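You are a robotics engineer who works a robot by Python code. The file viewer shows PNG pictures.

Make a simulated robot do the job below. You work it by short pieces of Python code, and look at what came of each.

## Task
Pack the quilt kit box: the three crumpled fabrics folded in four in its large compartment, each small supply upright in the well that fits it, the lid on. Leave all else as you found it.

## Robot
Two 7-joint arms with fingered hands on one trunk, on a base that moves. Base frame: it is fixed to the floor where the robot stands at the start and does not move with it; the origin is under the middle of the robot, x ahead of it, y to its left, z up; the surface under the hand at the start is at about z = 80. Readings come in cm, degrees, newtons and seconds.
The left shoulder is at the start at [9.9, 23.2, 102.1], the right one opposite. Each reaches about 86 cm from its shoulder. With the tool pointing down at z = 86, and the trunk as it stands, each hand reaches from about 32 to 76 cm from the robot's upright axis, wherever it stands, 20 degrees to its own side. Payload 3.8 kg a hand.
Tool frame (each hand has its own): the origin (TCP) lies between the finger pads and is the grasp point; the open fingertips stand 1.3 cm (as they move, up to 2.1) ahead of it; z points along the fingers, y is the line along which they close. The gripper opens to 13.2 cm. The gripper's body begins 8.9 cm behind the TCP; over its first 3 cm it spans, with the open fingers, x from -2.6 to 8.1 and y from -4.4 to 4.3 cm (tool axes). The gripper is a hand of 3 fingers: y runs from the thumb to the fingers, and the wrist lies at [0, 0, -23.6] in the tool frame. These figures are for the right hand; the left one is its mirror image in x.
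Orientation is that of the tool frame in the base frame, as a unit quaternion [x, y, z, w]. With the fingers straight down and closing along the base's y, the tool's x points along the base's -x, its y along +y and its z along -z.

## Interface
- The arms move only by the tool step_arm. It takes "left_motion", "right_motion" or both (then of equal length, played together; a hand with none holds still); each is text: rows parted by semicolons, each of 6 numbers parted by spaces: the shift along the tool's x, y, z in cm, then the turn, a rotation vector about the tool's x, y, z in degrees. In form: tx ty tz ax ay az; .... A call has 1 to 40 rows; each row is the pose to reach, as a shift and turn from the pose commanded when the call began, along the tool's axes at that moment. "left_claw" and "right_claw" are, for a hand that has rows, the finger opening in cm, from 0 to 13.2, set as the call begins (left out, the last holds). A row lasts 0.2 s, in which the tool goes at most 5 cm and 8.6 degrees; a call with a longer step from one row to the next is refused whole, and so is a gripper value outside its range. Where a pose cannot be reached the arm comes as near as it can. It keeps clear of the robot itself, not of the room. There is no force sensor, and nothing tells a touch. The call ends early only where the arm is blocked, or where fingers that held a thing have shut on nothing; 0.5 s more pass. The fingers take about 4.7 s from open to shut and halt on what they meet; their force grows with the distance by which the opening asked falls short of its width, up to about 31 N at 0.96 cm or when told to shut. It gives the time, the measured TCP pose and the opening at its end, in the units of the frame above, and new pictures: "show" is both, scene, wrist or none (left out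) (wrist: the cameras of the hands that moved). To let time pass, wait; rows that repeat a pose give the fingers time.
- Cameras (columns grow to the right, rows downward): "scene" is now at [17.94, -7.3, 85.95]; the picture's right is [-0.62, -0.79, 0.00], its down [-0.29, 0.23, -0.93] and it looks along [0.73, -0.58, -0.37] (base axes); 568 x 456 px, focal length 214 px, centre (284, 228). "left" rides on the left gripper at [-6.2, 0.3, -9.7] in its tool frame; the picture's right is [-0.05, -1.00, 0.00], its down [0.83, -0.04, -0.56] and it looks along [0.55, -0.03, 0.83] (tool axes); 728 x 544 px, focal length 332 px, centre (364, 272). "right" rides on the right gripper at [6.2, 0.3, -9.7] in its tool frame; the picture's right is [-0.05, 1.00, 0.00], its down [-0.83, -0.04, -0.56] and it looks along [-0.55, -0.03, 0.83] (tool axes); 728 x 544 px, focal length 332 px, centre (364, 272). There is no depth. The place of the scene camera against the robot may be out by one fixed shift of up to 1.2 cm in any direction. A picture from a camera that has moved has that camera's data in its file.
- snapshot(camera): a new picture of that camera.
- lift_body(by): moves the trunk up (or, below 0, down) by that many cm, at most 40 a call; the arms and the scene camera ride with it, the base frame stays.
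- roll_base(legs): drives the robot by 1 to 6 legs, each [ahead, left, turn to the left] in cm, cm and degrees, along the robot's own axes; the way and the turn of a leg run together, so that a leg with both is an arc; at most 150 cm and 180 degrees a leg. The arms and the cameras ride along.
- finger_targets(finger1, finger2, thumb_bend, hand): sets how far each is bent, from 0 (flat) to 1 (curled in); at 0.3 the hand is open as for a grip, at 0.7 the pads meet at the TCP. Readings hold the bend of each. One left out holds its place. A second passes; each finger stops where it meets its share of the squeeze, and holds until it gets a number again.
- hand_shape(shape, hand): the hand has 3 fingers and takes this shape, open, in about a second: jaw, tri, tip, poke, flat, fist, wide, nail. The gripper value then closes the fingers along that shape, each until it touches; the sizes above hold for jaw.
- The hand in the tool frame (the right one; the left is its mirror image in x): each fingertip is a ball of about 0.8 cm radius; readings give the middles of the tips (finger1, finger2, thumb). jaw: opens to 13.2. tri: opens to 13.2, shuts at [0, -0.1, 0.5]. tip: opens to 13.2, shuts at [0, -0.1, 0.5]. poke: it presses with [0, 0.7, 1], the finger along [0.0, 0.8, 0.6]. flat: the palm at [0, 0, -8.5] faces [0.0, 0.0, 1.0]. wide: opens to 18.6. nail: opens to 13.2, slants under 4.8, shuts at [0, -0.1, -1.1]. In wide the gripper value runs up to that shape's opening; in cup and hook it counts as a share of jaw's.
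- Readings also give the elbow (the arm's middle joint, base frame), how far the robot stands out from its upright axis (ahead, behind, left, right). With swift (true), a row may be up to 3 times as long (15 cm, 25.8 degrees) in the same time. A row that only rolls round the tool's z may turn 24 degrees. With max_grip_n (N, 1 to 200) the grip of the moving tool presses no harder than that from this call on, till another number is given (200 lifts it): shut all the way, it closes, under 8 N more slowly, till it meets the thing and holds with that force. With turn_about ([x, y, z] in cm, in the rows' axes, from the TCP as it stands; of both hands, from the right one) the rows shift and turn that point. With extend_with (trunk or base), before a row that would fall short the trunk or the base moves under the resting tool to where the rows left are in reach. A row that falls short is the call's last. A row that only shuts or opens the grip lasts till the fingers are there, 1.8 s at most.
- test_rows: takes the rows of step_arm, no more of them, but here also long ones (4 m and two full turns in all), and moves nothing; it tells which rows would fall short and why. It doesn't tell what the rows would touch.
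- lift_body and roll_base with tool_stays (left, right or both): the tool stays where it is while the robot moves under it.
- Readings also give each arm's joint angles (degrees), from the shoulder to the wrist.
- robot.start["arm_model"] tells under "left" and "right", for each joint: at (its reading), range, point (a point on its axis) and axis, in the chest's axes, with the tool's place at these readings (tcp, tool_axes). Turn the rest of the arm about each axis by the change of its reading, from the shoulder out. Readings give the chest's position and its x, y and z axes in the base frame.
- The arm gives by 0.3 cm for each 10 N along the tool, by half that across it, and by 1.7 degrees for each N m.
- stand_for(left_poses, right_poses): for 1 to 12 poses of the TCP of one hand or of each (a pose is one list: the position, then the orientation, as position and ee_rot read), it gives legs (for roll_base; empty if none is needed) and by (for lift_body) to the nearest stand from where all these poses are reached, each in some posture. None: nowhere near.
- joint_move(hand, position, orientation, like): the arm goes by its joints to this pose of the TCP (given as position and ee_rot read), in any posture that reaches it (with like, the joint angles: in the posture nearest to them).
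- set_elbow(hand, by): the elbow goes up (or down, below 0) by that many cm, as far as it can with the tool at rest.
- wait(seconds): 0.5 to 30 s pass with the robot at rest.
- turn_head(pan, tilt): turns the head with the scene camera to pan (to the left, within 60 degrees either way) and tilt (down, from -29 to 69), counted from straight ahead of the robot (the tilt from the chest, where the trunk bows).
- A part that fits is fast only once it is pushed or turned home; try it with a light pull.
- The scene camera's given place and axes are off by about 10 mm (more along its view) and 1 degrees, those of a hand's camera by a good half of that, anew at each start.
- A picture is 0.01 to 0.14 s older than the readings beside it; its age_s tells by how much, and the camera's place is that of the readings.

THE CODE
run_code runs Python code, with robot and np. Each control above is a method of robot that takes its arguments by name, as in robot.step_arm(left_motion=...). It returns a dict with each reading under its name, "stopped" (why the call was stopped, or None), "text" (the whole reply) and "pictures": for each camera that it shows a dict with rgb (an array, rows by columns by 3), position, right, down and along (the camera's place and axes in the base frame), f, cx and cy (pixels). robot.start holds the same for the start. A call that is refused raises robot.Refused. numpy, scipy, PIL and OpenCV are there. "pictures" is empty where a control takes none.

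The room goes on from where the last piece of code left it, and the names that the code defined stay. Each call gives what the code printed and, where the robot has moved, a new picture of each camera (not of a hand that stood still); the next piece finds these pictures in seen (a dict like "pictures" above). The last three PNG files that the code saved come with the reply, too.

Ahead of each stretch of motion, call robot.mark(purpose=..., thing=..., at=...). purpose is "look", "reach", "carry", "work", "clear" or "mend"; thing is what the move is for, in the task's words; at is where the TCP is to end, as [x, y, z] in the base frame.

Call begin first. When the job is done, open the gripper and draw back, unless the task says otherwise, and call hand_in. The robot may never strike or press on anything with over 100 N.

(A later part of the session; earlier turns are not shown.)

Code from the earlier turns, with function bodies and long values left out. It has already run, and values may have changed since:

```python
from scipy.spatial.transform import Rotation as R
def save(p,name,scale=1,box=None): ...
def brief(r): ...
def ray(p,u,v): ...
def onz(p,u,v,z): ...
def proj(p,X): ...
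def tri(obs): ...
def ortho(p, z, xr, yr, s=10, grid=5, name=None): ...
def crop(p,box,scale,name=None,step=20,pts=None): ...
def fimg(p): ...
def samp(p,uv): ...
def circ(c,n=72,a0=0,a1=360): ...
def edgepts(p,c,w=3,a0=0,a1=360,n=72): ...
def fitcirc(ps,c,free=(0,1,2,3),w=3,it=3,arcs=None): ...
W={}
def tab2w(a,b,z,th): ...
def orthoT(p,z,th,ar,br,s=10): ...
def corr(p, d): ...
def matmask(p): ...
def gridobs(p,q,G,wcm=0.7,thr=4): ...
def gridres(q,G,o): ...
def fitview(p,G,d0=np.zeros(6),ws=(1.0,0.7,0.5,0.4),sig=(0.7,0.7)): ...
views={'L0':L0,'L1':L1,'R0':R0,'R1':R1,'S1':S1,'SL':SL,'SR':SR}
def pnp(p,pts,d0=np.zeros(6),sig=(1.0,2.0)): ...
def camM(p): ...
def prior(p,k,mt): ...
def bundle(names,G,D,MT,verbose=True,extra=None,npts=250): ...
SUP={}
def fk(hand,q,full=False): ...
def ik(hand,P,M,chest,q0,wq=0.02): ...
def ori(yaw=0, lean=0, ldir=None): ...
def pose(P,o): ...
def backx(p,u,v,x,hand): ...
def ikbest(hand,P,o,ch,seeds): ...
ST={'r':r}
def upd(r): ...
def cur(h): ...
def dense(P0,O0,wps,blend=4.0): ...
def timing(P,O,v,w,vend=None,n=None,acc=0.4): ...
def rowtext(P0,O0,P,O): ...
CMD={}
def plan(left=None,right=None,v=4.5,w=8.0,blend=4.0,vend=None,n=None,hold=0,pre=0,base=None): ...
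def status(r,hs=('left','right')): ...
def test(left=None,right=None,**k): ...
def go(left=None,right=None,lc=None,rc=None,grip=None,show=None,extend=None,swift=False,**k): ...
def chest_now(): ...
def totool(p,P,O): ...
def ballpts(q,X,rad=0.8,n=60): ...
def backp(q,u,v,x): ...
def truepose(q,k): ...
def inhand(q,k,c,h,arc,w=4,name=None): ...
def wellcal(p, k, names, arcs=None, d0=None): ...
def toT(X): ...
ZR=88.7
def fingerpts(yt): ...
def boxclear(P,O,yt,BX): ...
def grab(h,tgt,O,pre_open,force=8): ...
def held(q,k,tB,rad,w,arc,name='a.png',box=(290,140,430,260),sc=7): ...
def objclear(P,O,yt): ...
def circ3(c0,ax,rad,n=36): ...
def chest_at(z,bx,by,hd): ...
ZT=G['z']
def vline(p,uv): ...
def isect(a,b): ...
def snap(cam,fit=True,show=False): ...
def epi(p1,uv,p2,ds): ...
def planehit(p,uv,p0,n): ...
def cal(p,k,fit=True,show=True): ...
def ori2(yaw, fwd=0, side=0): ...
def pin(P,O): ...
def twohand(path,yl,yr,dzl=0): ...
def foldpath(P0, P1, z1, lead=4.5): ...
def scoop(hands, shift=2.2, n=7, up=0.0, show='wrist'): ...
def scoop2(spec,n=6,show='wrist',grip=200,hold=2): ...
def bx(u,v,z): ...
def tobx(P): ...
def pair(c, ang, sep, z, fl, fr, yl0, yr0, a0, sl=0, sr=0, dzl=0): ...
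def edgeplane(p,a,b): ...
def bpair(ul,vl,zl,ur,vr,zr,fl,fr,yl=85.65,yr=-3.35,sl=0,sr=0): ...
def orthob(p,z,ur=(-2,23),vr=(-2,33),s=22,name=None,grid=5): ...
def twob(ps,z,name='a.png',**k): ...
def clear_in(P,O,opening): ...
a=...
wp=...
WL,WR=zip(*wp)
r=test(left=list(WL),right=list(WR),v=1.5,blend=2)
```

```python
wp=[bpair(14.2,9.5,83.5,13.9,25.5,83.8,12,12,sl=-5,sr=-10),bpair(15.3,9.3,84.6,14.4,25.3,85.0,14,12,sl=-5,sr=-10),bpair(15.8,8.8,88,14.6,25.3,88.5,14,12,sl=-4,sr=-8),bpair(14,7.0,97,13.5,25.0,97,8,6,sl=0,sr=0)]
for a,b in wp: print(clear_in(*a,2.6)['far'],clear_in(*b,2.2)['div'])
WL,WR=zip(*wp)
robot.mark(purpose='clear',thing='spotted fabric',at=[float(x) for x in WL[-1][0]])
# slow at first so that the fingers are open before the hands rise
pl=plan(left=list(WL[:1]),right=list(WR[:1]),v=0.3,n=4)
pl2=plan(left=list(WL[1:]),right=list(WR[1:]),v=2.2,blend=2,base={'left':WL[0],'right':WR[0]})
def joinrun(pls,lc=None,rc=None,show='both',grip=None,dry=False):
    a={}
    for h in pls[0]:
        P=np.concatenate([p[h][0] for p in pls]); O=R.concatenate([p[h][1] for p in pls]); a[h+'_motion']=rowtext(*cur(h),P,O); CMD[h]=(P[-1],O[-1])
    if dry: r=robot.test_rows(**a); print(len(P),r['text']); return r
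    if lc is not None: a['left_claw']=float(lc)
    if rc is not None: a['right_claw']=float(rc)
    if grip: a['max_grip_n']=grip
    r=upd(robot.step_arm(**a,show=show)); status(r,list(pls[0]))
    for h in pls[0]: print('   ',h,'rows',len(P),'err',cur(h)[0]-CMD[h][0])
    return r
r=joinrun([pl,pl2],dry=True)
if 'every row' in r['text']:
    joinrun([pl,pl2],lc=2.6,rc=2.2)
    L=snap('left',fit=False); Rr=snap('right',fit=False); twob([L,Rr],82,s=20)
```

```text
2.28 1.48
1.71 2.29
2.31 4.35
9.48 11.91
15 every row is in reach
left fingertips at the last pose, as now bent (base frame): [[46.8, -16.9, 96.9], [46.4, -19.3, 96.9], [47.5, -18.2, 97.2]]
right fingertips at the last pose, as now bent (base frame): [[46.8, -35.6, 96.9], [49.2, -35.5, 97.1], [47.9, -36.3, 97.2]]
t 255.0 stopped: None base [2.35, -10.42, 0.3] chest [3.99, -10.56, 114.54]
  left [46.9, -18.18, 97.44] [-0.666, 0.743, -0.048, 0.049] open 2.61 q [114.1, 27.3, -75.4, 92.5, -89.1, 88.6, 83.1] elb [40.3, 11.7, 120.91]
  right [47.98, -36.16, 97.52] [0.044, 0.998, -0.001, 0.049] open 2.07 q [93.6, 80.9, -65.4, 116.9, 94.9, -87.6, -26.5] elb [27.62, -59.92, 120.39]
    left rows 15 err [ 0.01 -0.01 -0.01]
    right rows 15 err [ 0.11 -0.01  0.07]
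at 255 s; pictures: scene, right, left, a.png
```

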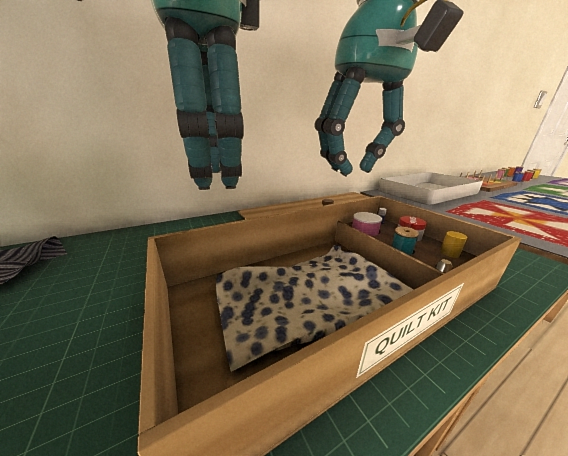

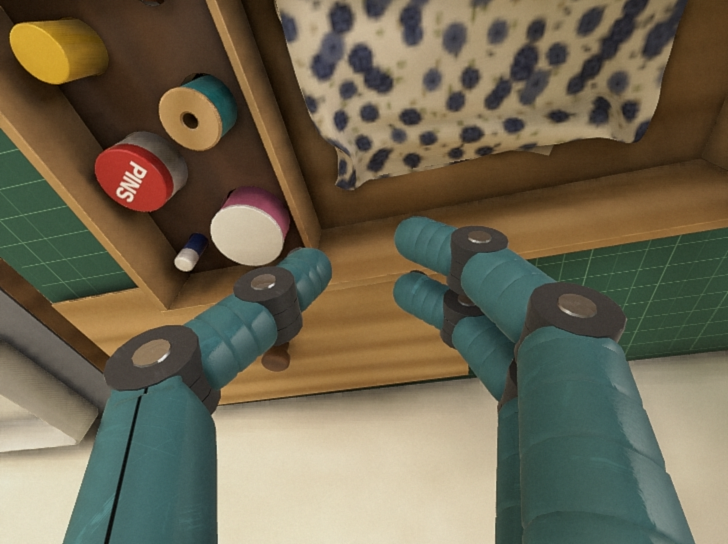

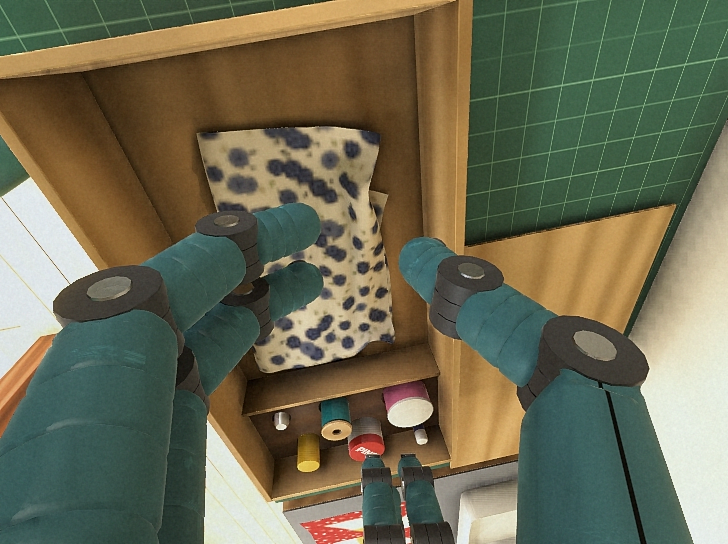

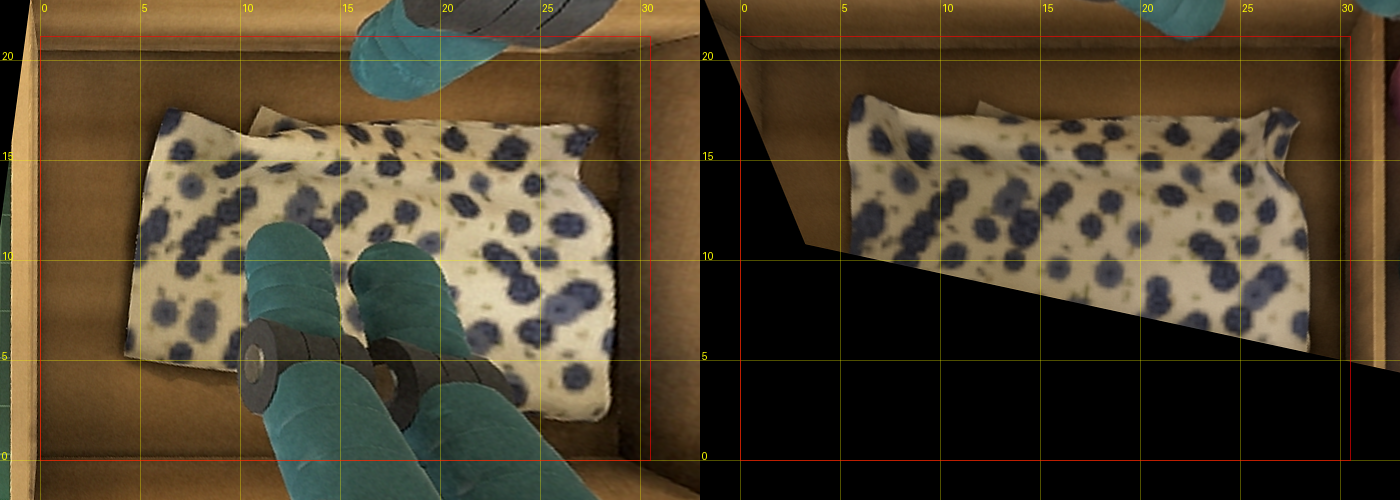

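```python
robot.mark(purpose='look',thing='striped fabric',at=[float(x) for x in cur('left')[0]])
r=upd(robot.turn_head(pan=36,tilt=25))
S=snap('scene',show=True); crop(S,(150,130,450,300),4.5,'a.png',step=20)
ortho(S,ZT+0.5,(25,85),(-10,55),s=14,name='b.png')
print(S['position']); print(type(views), list(views)[:80] if isinstance(views,dict) else len(views))
```

```text
cal S dev [ 0.02  0.01  0.   -0.06 -0.02 -0.01] n 1087 res 0.14 
[ 23.37  -2.67 101.31]
<class 'dict'> ['L0', 'L1', 'R0', 'R1', 'S1', 'SL', 'SR', 'L2', 'R2', 'L3', 'L4', 'L5', 'L6', 'L7', 'L8', 'L9', 'L10', 'L11', 'L12', 'L13', 'L14', 'L15', 'L16', 'L17', 'L18', 'L19', 'L20', 'L21', 'L22', 'L23', 'L24', 'L25', 'L26', 'L27', 'L28', 'L29', 'L30', 'L31']
at 257 s; pictures: scene, a.png, b.png
```

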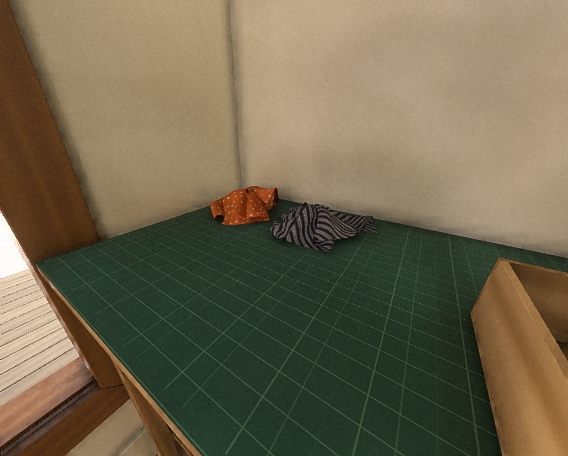

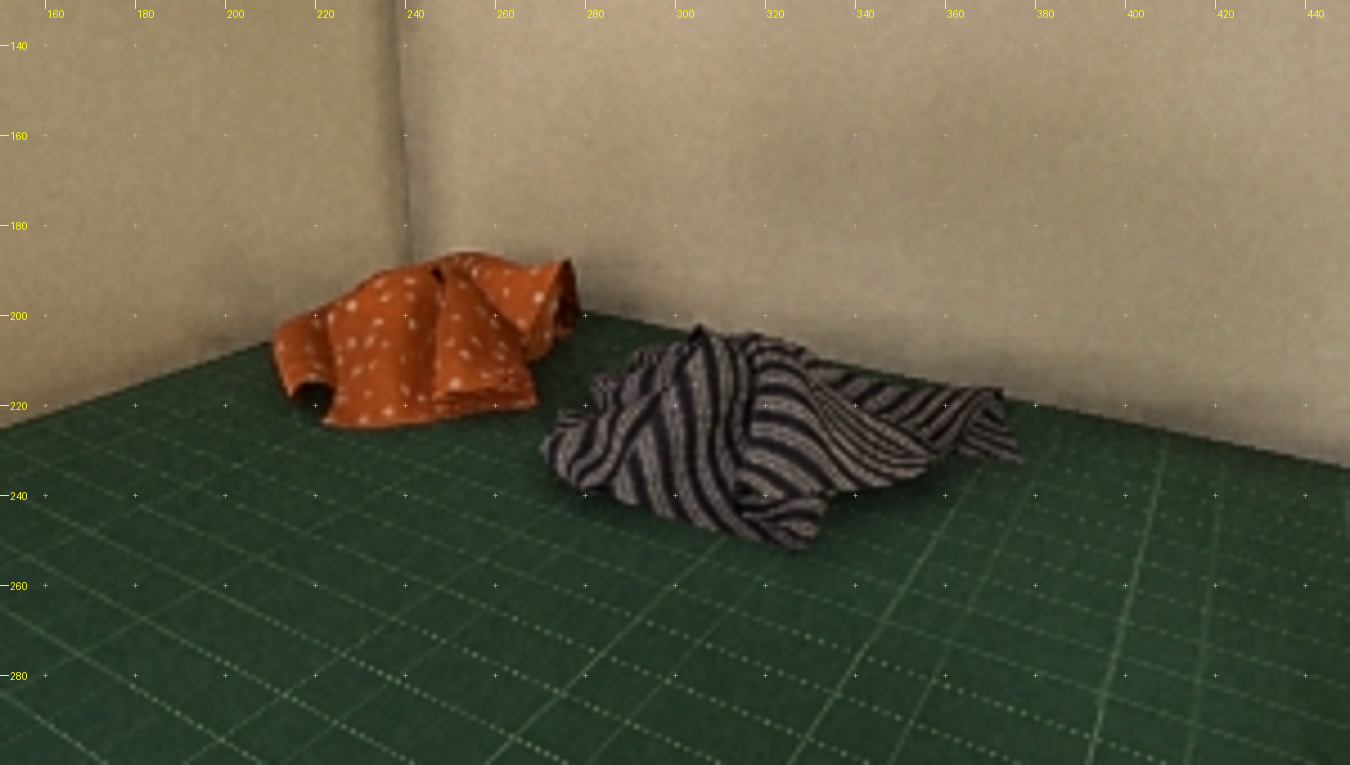

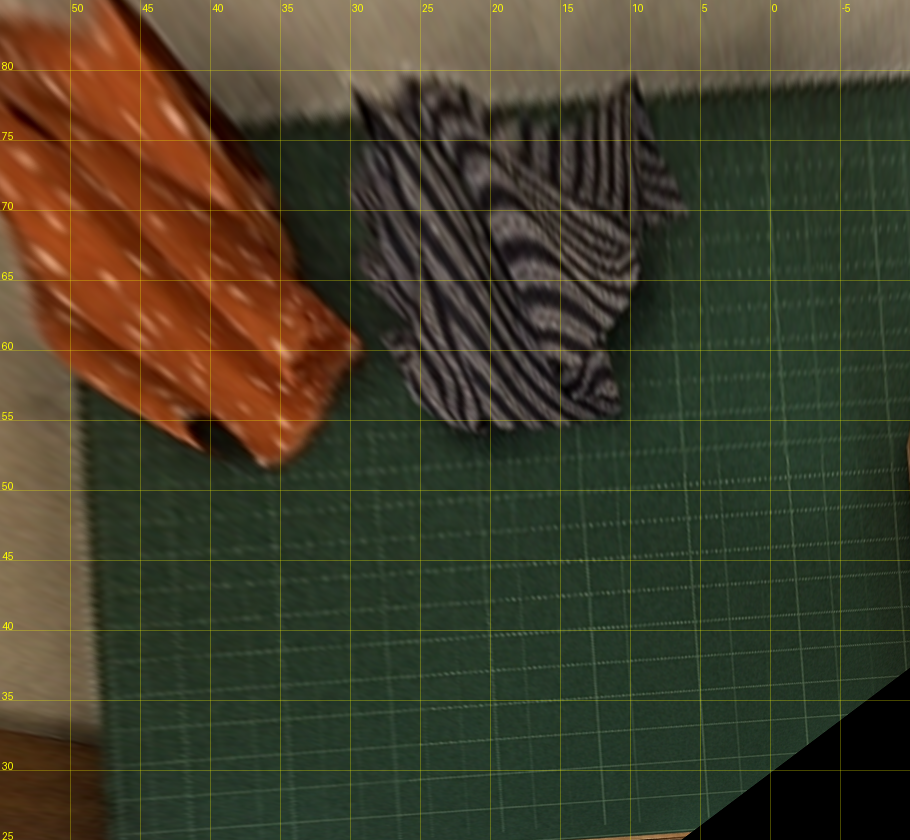

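```python
for k,p in views.items():
    try:
        pts=np.array([[55,11,81],[70,6,81],[62,20,84],[57,25,81]]); uv=proj(p,pts); zc=(pts-np.array(p['position']))@np.array(p['along'])
        ok=(zc>0)&(uv[:,0]>0)&(uv[:,0]<p['rgb'].shape[1])&(uv[:,1]>0)&(uv[:,1]<p['rgb'].shape[0])
        if ok.sum()>=2: print(k,np.array(p['position']).round(),ok,uv.round().tolist())
    except Exception as e: print(k,e)
```

```text
R1 [ 23. -37. 126.] [ True  True  True False] [[671.0, 265.0], [607.0, 333.0], [721.0, 308.0], [753.0, 272.0]]
S1 [ 22.  -0. 105.] [ True  True  True  True] [[226.0, 253.0], [260.0, 217.0], [189.0, 222.0], [158.0, 247.0]]
SL [ 20.   7. 105.] [ True  True  True  True] [[373.0, 259.0], [415.0, 232.0], [343.0, 217.0], [311.0, 232.0]]
L18 [46. 24. 97.] [ True  True False  True] [[500.0, 309.0], [685.0, 370.0], [754.0, 196.0], [647.0, 41.0]]
L19 [46. 24. 94.] [ True  True False  True] [[517.0, 342.0], [718.0, 405.0], [829.0, 228.0], [706.0, 46.0]]
L22 [42. 38. 97.] [ True False False  True] [[625.0, 302.0], [801.0, 248.0], [791.0, 170.0], [652.0, 127.0]]
L23 [42. 38. 94.] [ True False False  True] [[656.0, 324.0], [848.0, 262.0], [862.0, 185.0], [702.0, 136.0]]
L24 [42. 38. 94.] [ True False False  True] [[657.0, 324.0], [848.0, 263.0], [863.0, 185.0], [702.0, 136.0]]
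at 257 s; pictures: none, as the robot has not moved
```

```python
crop(views['L18'],(440,0,728,420),2.5,'a.png',step=40); crop(views['R1'],(570,220,728,370),6,'b.png',step=20); crop(views['L22'],(520,0,728,350),3,'c.png',step=40)
```

```text
at 257 s; pictures: a.png, b.png, c.png
```

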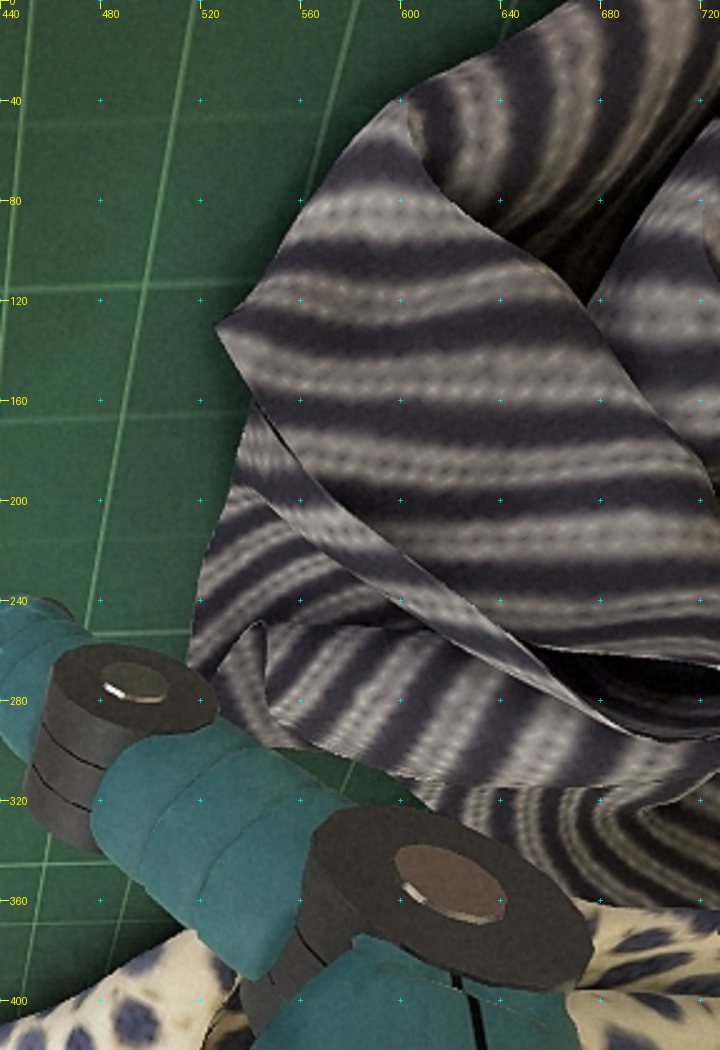

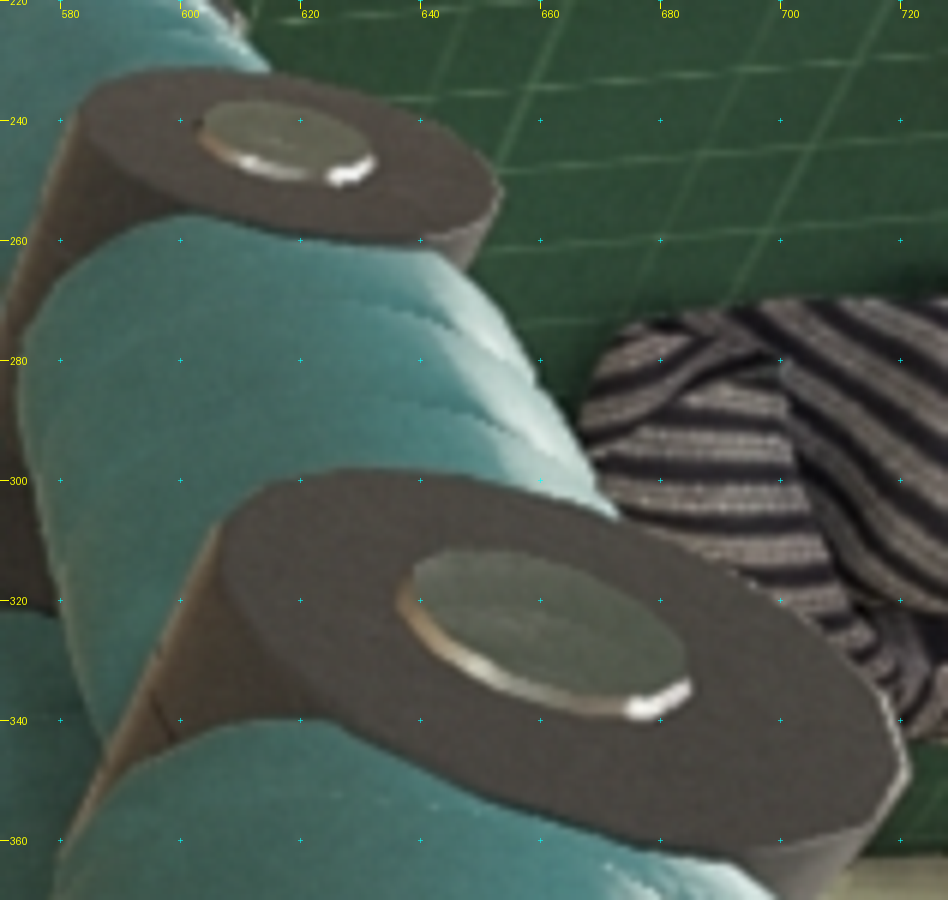

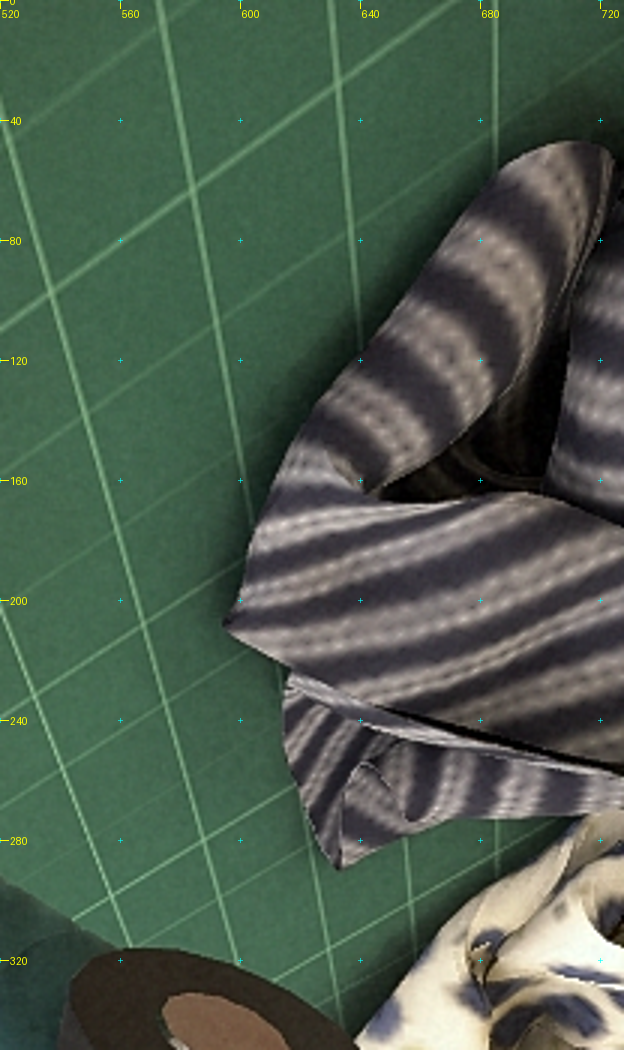

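```python
Oh=ori2(0,24,0)
wp=[([56,-6,99],ori2(42,15,0)),([66.5,7,95],Oh)]
r=test(left=wp,v=3.5)
if 'every row' in r['text']:
    robot.mark(purpose='reach',thing='striped fabric',at=[66.5,7,95])
    go(left=wp,v=3.5,lc=4.5,vend=1.5,show='wrist')
    L=snap('left',show=True); ortho(L,ZT+0.5,(50,82),(-3,35),s=26,name='a.png'); views['Ls1']=L
```

```text
13 rows: every row is in reach
left fingertips at the last pose, as now bent (base frame): [[67.7, 9.2, 95.1], [65.5, 9.2, 94.0], [66.6, 4.9, 94.7]]
t 259.8 stopped: None base [2.35, -10.43, 0.3] chest [4.07, -10.57, 114.4]
  left [66.41, 7.18, 95.04] [-0.003, 0.978, 0.003, 0.207] open 4.37 q [104.2, 57.2, -81.4, 88.0, -102.4, 70.2, -32.5] elb [36.49, 28.8, 119.41]
    left rows 12 err [-0.09  0.18  0.04] deg 0.5
cal L dev [-0.11  0.05 -0.04 -0.04 -0.2  -0.05] n 1424 res 0.23
at 260 s; pictures: scene, left, a.png
```

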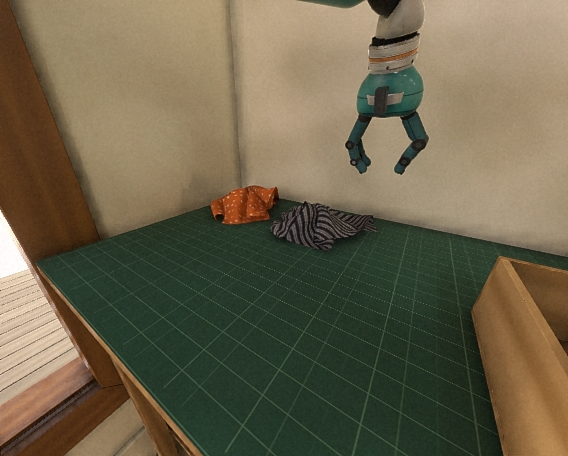

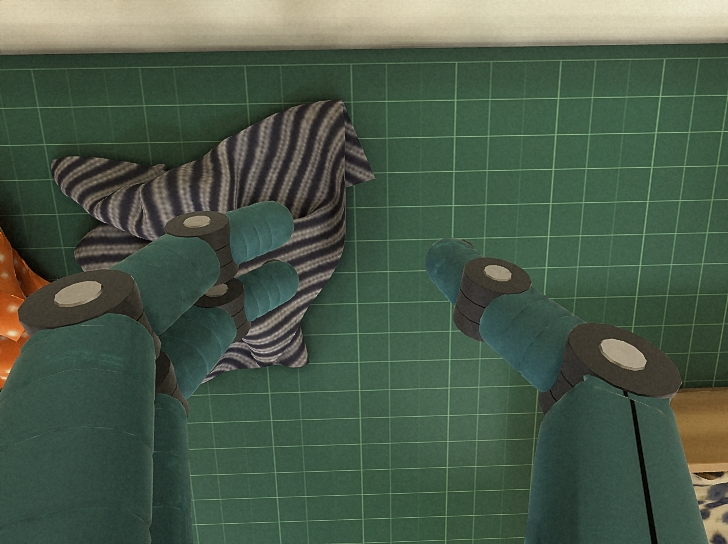

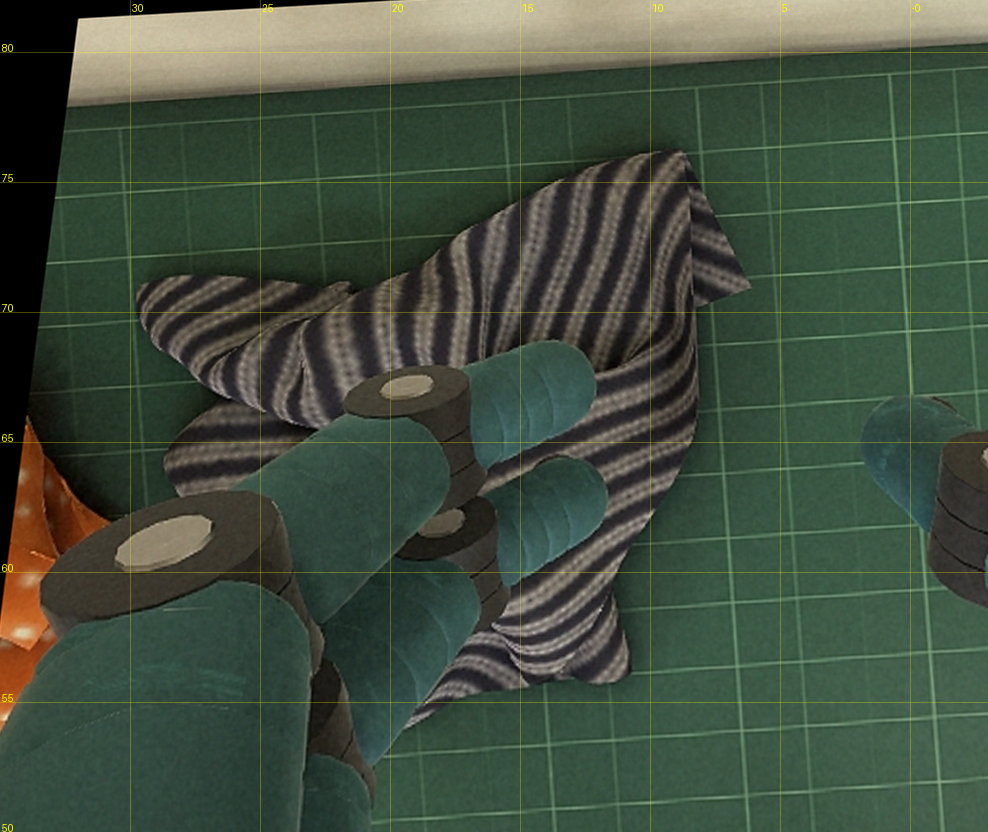

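```python
S=snap('scene')
crop(L,(290,80,400,250),6,'a.png',step=10); crop(S,(335,205,390,250),18,'b.png',step=5)
print(tri([(L,374,178),(S,377,232.3)]), tri([(L,343,101),(S,372,216.5)]))
o,n=edgeplane(L,(345,110),(346,200))
for uv in [(372,217),(368,218),(365,221),(362,226),(359,230),(356,234)]: print(uv,planehit(S,uv,o,n))
print(ST['r']['text'][:1500])
```

```text
(array([71.05,  6.18, 80.31]), [array([ 0., -0.]), array([-0., -0.])]) (array([75.83,  8.81, 82.  ]), [array([-2.3,  0.4]), array([0.7, 0.1])])
(372, 217) [73.1   8.34 82.86]
(368, 218) [68.35  8.05 84.18]
(365, 221) [65.81  7.92 84.35]
(362, 226) [63.93  7.84 83.91]
(359, 230) [61.95  7.74 83.79]
(356, 234) [60.1   7.65 83.67]
clock: 259.8
left_position: [66.41, 7.18, 95.04]
left_ee_rot: [-0.003, 0.978, 0.003, 0.207]
left_opening: 4.37
left_shape: jaw
left_bend: [0.57, 0.57, 0.57]
left_fingertips: [[-1.16, 3.0, 0.48], [1.21, 3.06, 0.63], [0.03, -3.05, 0.49]]
left_joint angles: [104.2, 57.2, -81.4, 88.0, -102.4, 70.2, -32.5]
left_elbow: [36.49, 28.8, 119.41]
right_position: [47.97, -36.15, 97.51]
right_ee_rot: [0.044, 0.998, -0.001, 0.049]
right_opening: 2.07
right_shape: jaw
right_bend: [0.63, 0.63, 0.64]
right_fingertips: [[1.2, 1.89, 0.61], [-1.2, 1.86, 0.47], [-0.06, -1.96, 0.41]]
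right_joint angles: [93.9, 81.1, -65.2, 117.0, 95.0, -87.8, -26.4]
right_elbow: [27.7, -59.88, 120.3]
left joints allow a turn about the tool's z of: [140.0, -210.0]
trunk travel left (down, up): [-44.0, 4.1]
robot x, y, heading: [2.35, -10.43, 0.3]
stands out: [67.0, 28.0, 46.0, 56.0]
chest position: [4.07, -10.57, 114.4]
chest axes: [[0.9545, 0.0054, -0.2981], [-0.0057, 1.0, 0.0], [0.2981, 0.0017, 0.9545]]
head pan, tilt: [36.1, 25.0]
at 260 s; pictures: a.png, b.png
```

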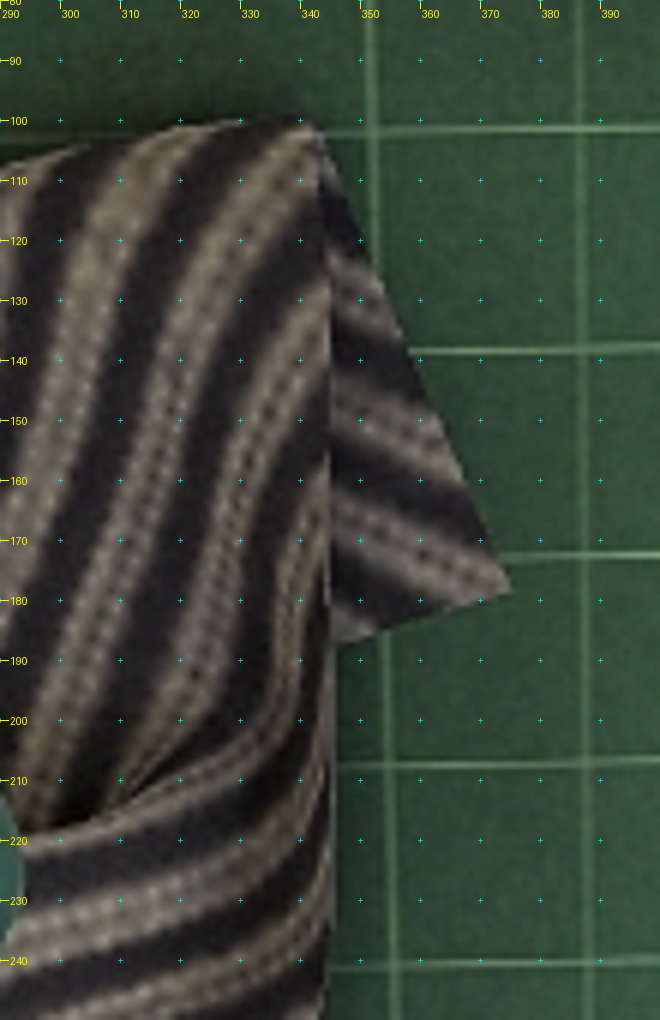

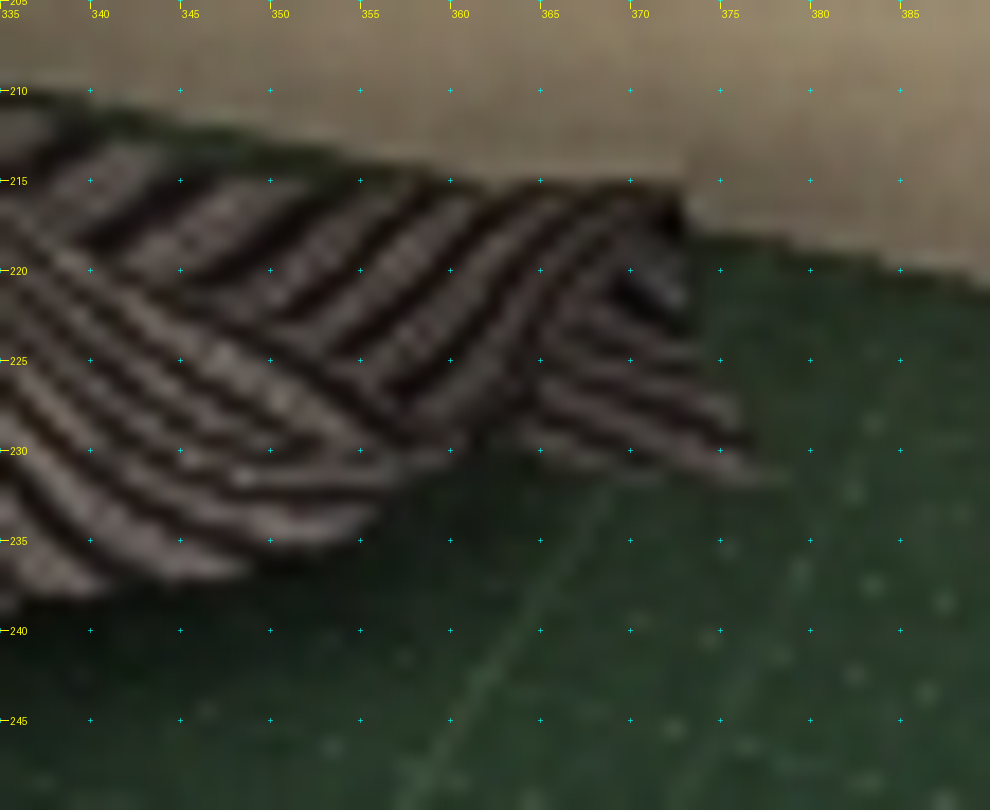

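```python
def tipsat(P,O,op,hand='left'):
    yt=op/2+0.85; T=np.array([[-1.2,yt,0.5],[1.2,yt,0.5],[0,-yt,0.48]]); return P+O.apply(T)
OS=ori(-20,14.4,-7)
print(tipsat(np.zeros(3),OS,4.4).round(2))
dS=np.array([np.sin(np.radians(20)),np.cos(np.radians(20)),0]); cS=np.array([71.05,6.18,0])
Pf=cS+dS*0.7-[0.25,0,0]; Pf[2]=82.25
print(tipsat(Pf+[0.2,0,0.3],OS,4.4).round(2))
wp=[(Pf-dS*4.6+[0,0,4.5],OS),(Pf-dS*4.0+[0,0,0.3],OS),(Pf,OS)]
r=test(left=wp,v=2.5,blend=1.5)
print(ik('left',Pf,OS.as_matrix(),chest_now(),np.array(ST['r']['left_joint angles'])))
```

```text
[[ 2.24  2.45 -0.02]
 [ 0.05  3.26 -0.6 ]
 [-0.9  -2.88 -0.64]]
[[73.48  9.29 82.53]
 [71.29 10.1  81.95]
 [70.34  3.95 81.91]]
9 rows: every row is in reach
left fingertips at the last pose, as now bent (base frame): [[73.3, 9.1, 82.2], [71.1, 10.0, 81.6], [70.1, 3.8, 81.7]]
(array([ 94.65,  39.38, -80.77,  54.03, -95.36,  64.97, -73.51]), np.float64(0.0017889209635612996), array([[  5.88,   6.83, 113.8 ],
       [  8.42,  13.09, 115.2 ],
       [ 17.44,  16.42, 114.23],
       [ 39.46,  21.44, 111.41],
       [ 48.84,  18.65, 109.47],
       [ 65.2 ,   7.55, 105.14],
       [ 66.56,   7.38,  99.81]]))
at 260 s; pictures: scene
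```

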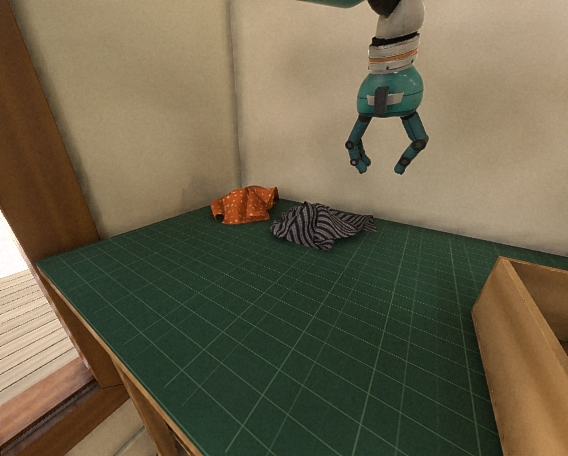

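```python
print(truepose(L,'L')[0]-cur('left')[0])
robot.mark(purpose='reach',thing='striped fabric',at=[float(x) for x in Pf])
go(left=wp,v=2.3,blend=1.5,vend=0.8,show='wrist')
L=snap('left',show=True); print(truepose(L,'L')[0]-cur('left')[0]); S=snap('scene'); crop(S,(320,170,430,260),10,'b.png',step=10)
ortho(L,ZT+0.3,(64,80),(-2,16),s=45,grid=2,name='a.png')
```

```text
[ 0.12 -0.05  0.06]
t 262.0 stopped: None base [2.35, -10.42, 0.3] chest [4.06, -10.56, 114.41]
  left [71.02, 6.71, 82.24] [0.172, 0.977, 0.004, 0.125] open 4.37 q [95.0, 39.4, -81.8, 53.8, -94.2, 64.4, -73.7] elb [39.5, 21.41, 111.59]
    left rows 9 err [-0.02 -0.13 -0.01] deg 0.3
cal L dev [-0.14  0.27 -0.05 -0.17 -0.15 -0.19] n 375 res 0.11 
[0.1  0.02 0.2 ]
at 262 s; pictures: scene, left, b.png, a.png
```

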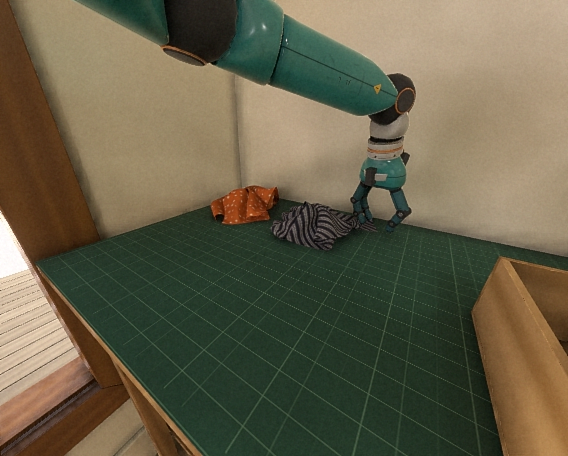

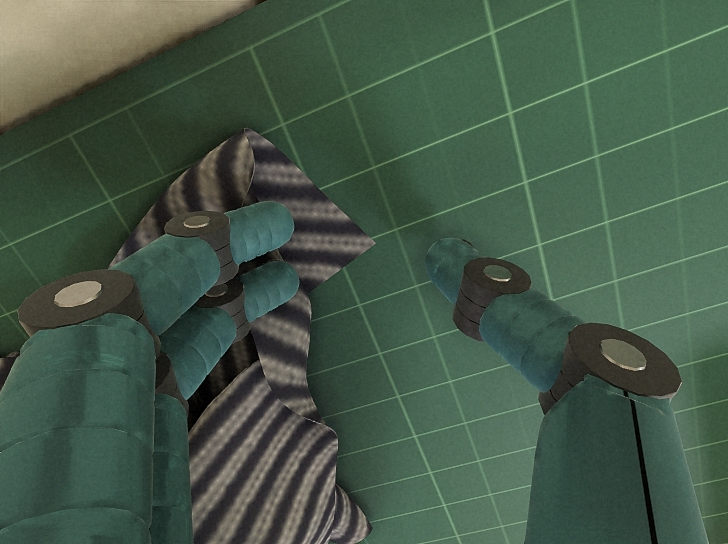

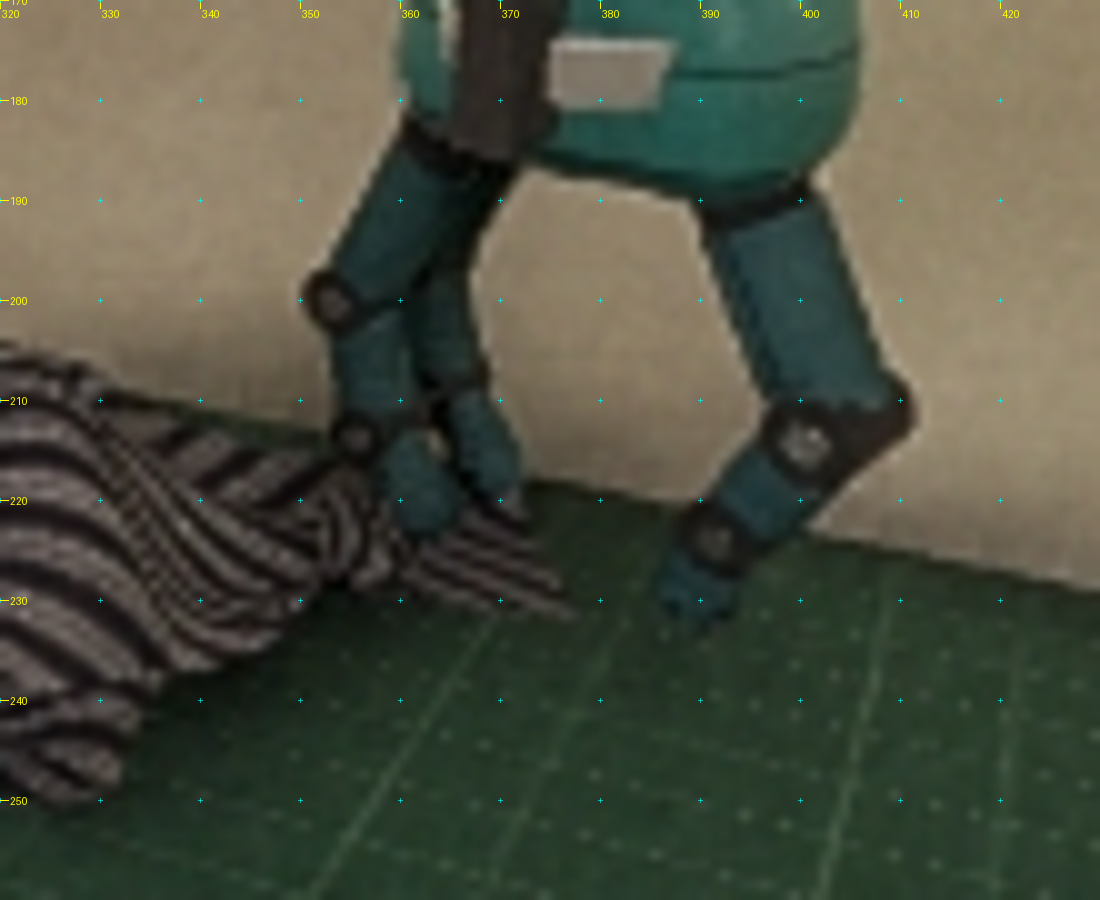

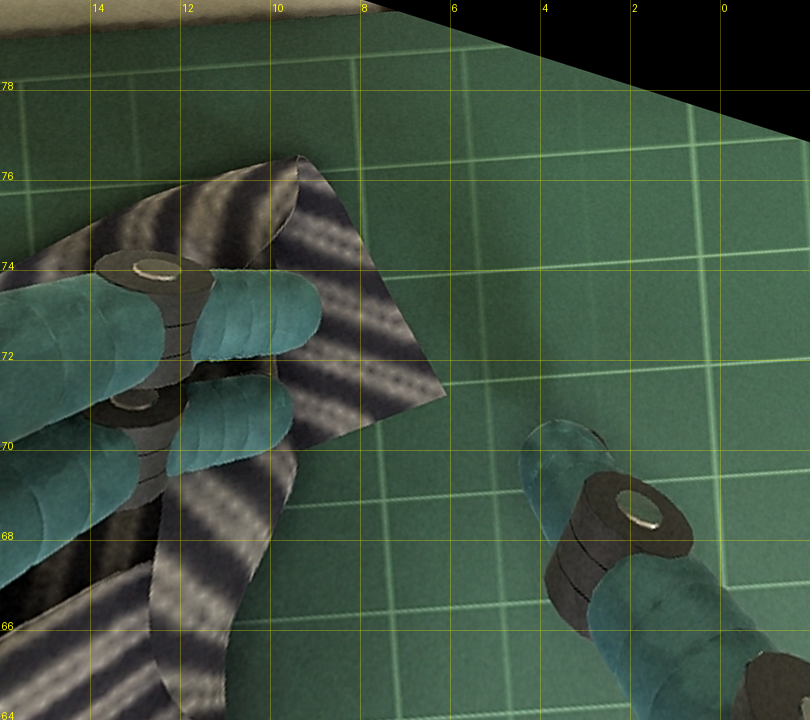

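```python
Pl,Ol=truepose(L,'L'); T=Pl+Ol.apply(np.array(ST['r']['left_fingertips'])); print(T)
pts=[proj(L,t) for t in T]+[proj(L,[t[0],t[1],ZT+0.25]) for t in T]
crop(L,(200,120,400,420),4.2,'a.png',step=20,pts=pts); print(np.round(pts))
```

```text
[[73.29  9.15 82.39]
 [71.19 10.   81.68]
 [70.19  3.85 81.81]]
[[271. 224.]
 [277. 279.]
 [444. 261.]
 [284. 215.]
 [284. 271.]
 [438. 252.]]
at 262 s; pictures: a.png
```

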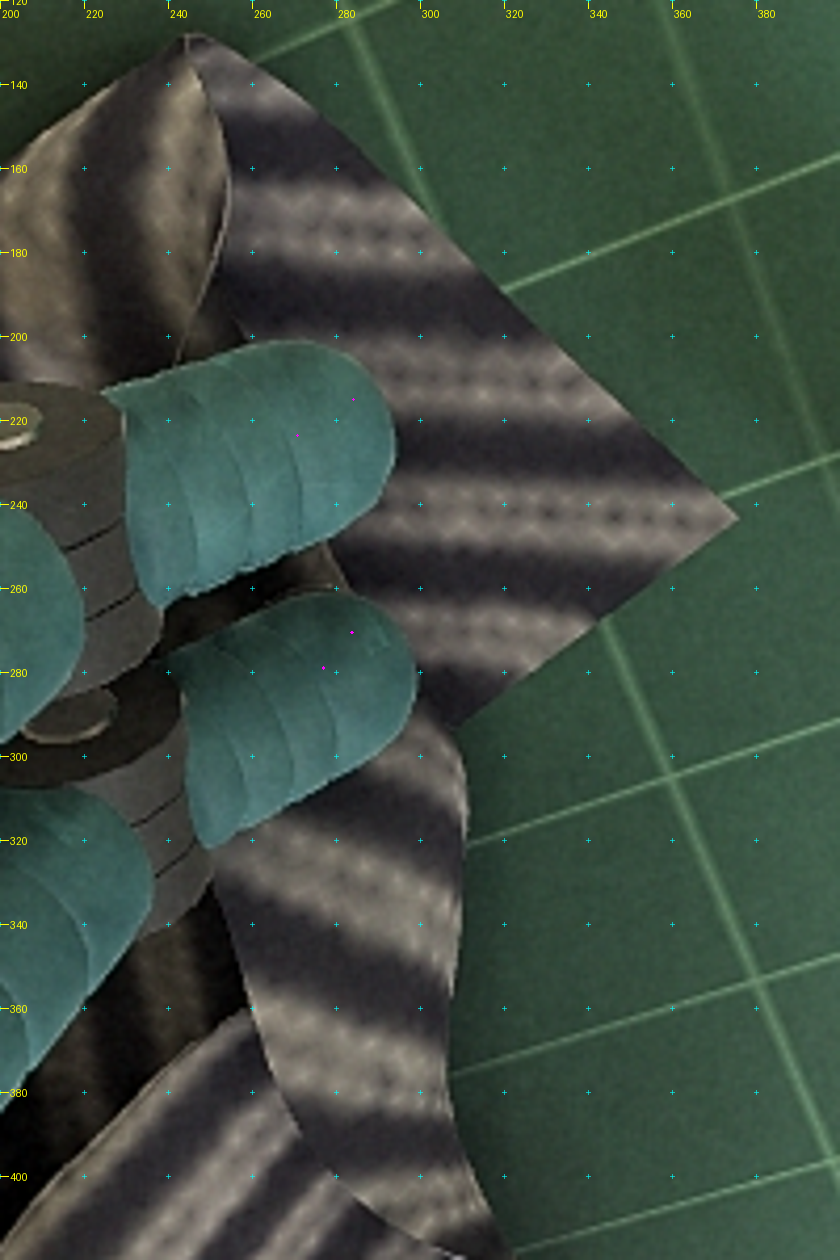

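```python
P0=cur('left')[0]; cx=np.array([dS[1],-dS[0],0])
p1=P0-dS*0.85+cx*0.4; p1[2]=82.1
p2=p1.copy(); p2[2]=81.45
p3=p2-dS*2.7
p4=p3+[0,0,0.8]
p5=p4+dS*1.5
robot.mark(purpose='work',thing='striped fabric',at=[float(x) for x in p5])
pls=[];b=cur('left')
for tgt,n_ in ((p1,1),(p2,2),(p3,4),(p4,2),(p5,2)):
    P_=np.array([b[0]+(tgt-b[0])*(i+1)/n_ for i in range(n_)]); pls.append({'left':(P_,R.concatenate([OS]*n_))}); b=(tgt,OS)
joinrun(pls,show='wrist')
L=snap('left',show=True); Pl,Ol=truepose(L,'L'); T=Pl+Ol.apply(np.array(ST['r']['left_fingertips'])); print(T)
pts=[proj(L,[t[0],t[1],ZT+0.25]) for t in T]; crop(L,(180,100,480,400),3.5,'a.png',step=20,pts=pts); print(np.round(pts))
```

```text
t 264.6 stopped: None base [2.35, -10.42, 0.3] chest [4.06, -10.55, 114.41]
  left [70.69, 4.69, 82.29] [0.176, 0.976, 0.007, 0.129] open 4.45 q [95.7, 38.0, -82.3, 55.2, -95.5, 64.4, -70.9] elb [39.7, 20.5, 111.71]
    left rows 11 err [-0.    0.04  0.04]
cal L dev [-0.11  0.22 -0.06 -0.04 -0.13 -0.22] n 417 res 0.05 
[[72.94  6.98 82.51]
 [70.85  7.85 81.79]
 [69.77  1.58 81.98]]
[[285. 215.]
 [285. 270.]
 [442. 252.]]
at 265 s; pictures: scene, left, a.png
```

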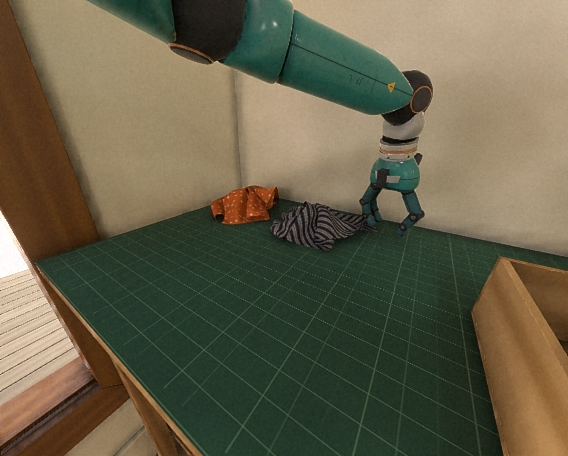

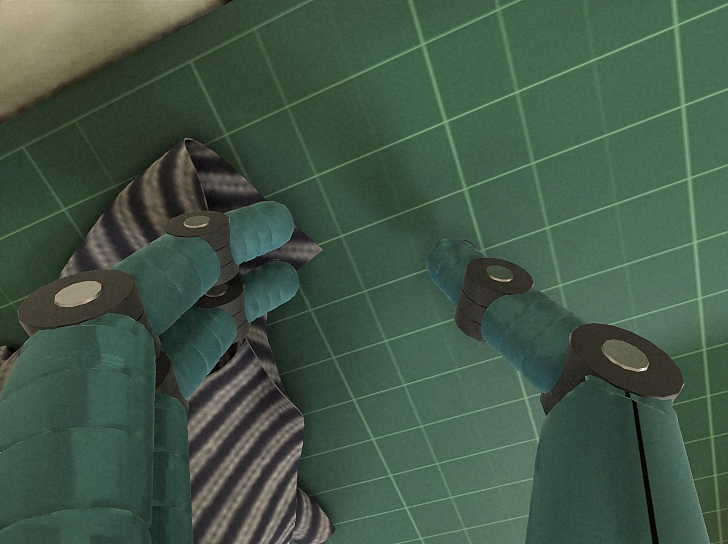

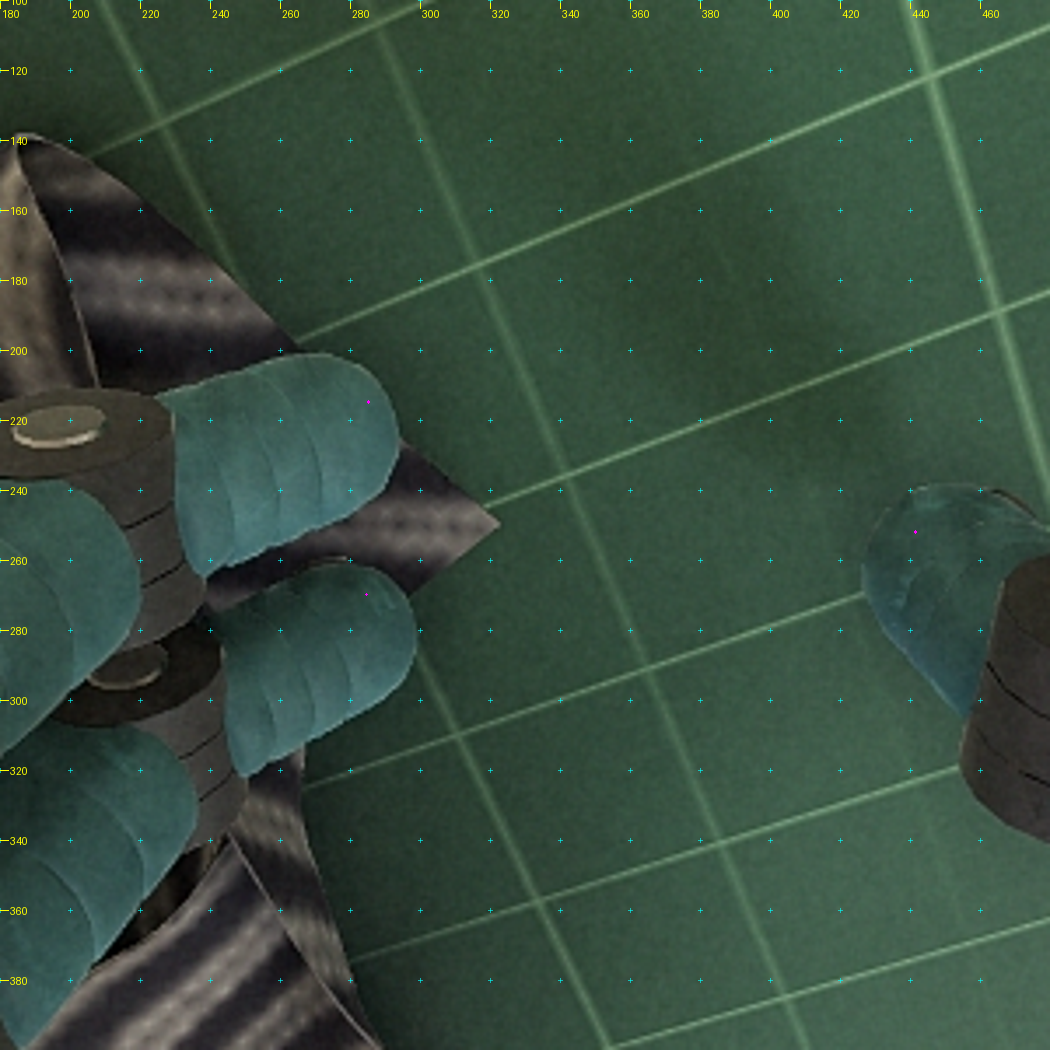

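```python
print(onz(L,323,249.5,ZT+0.1))
p2=p1.copy(); p2[2]=81.05
robot.mark(purpose='mend',thing='striped fabric',at=[float(x) for x in p2])
go(left=[(p1,OS),(p2,OS)],v=0.7,blend=0.3,show='wrist')
print(ST['r']['left_fingertips'])
L=snap('left',show=True); Pl,Ol=truepose(L,'L'); T=Pl+Ol.apply(np.array(ST['r']['left_fingertips'])); print(T)
pts=[proj(L,[t[0],t[1],ZT+0.25]) for t in T]; crop(L,(180,100,480,400),3.5,'a.png',step=20,pts=pts); print(np.round(pts))
S=snap('scene'); crop(S,(330,190,420,250),12,'b.png',step=10)
```

```text
[71.18  6.08 80.54]
t 265.8 stopped: None base [2.35, -10.42, 0.3] chest [3.99, -10.59, 114.43]
  left [71.14, 5.68, 81.45] [0.173, 0.977, 0.006, 0.125] open 4.49 q [94.7, 37.1, -81.9, 51.6, -94.6, 64.0, -73.8] elb [39.69, 20.22, 111.0]
    left rows 5 err [ 0.03 -0.09  0.4 ] deg 0.11
[[-1.16, 3.0, 0.48], [1.17, 2.98, 0.45], [0.0, -3.18, 0.38]]
cal L dev [-0.21  0.2  -0.09 -0.17 -0.15 -0.21] n 361 res 0.11 
[[73.39  8.13 81.6 ]
 [71.25  8.89 81.07]
 [70.24  2.71 81.11]]
[[278. 219.]
 [281. 277.]
 [446. 258.]]
at 266 s; pictures: scene, left, a.png, b.png
```

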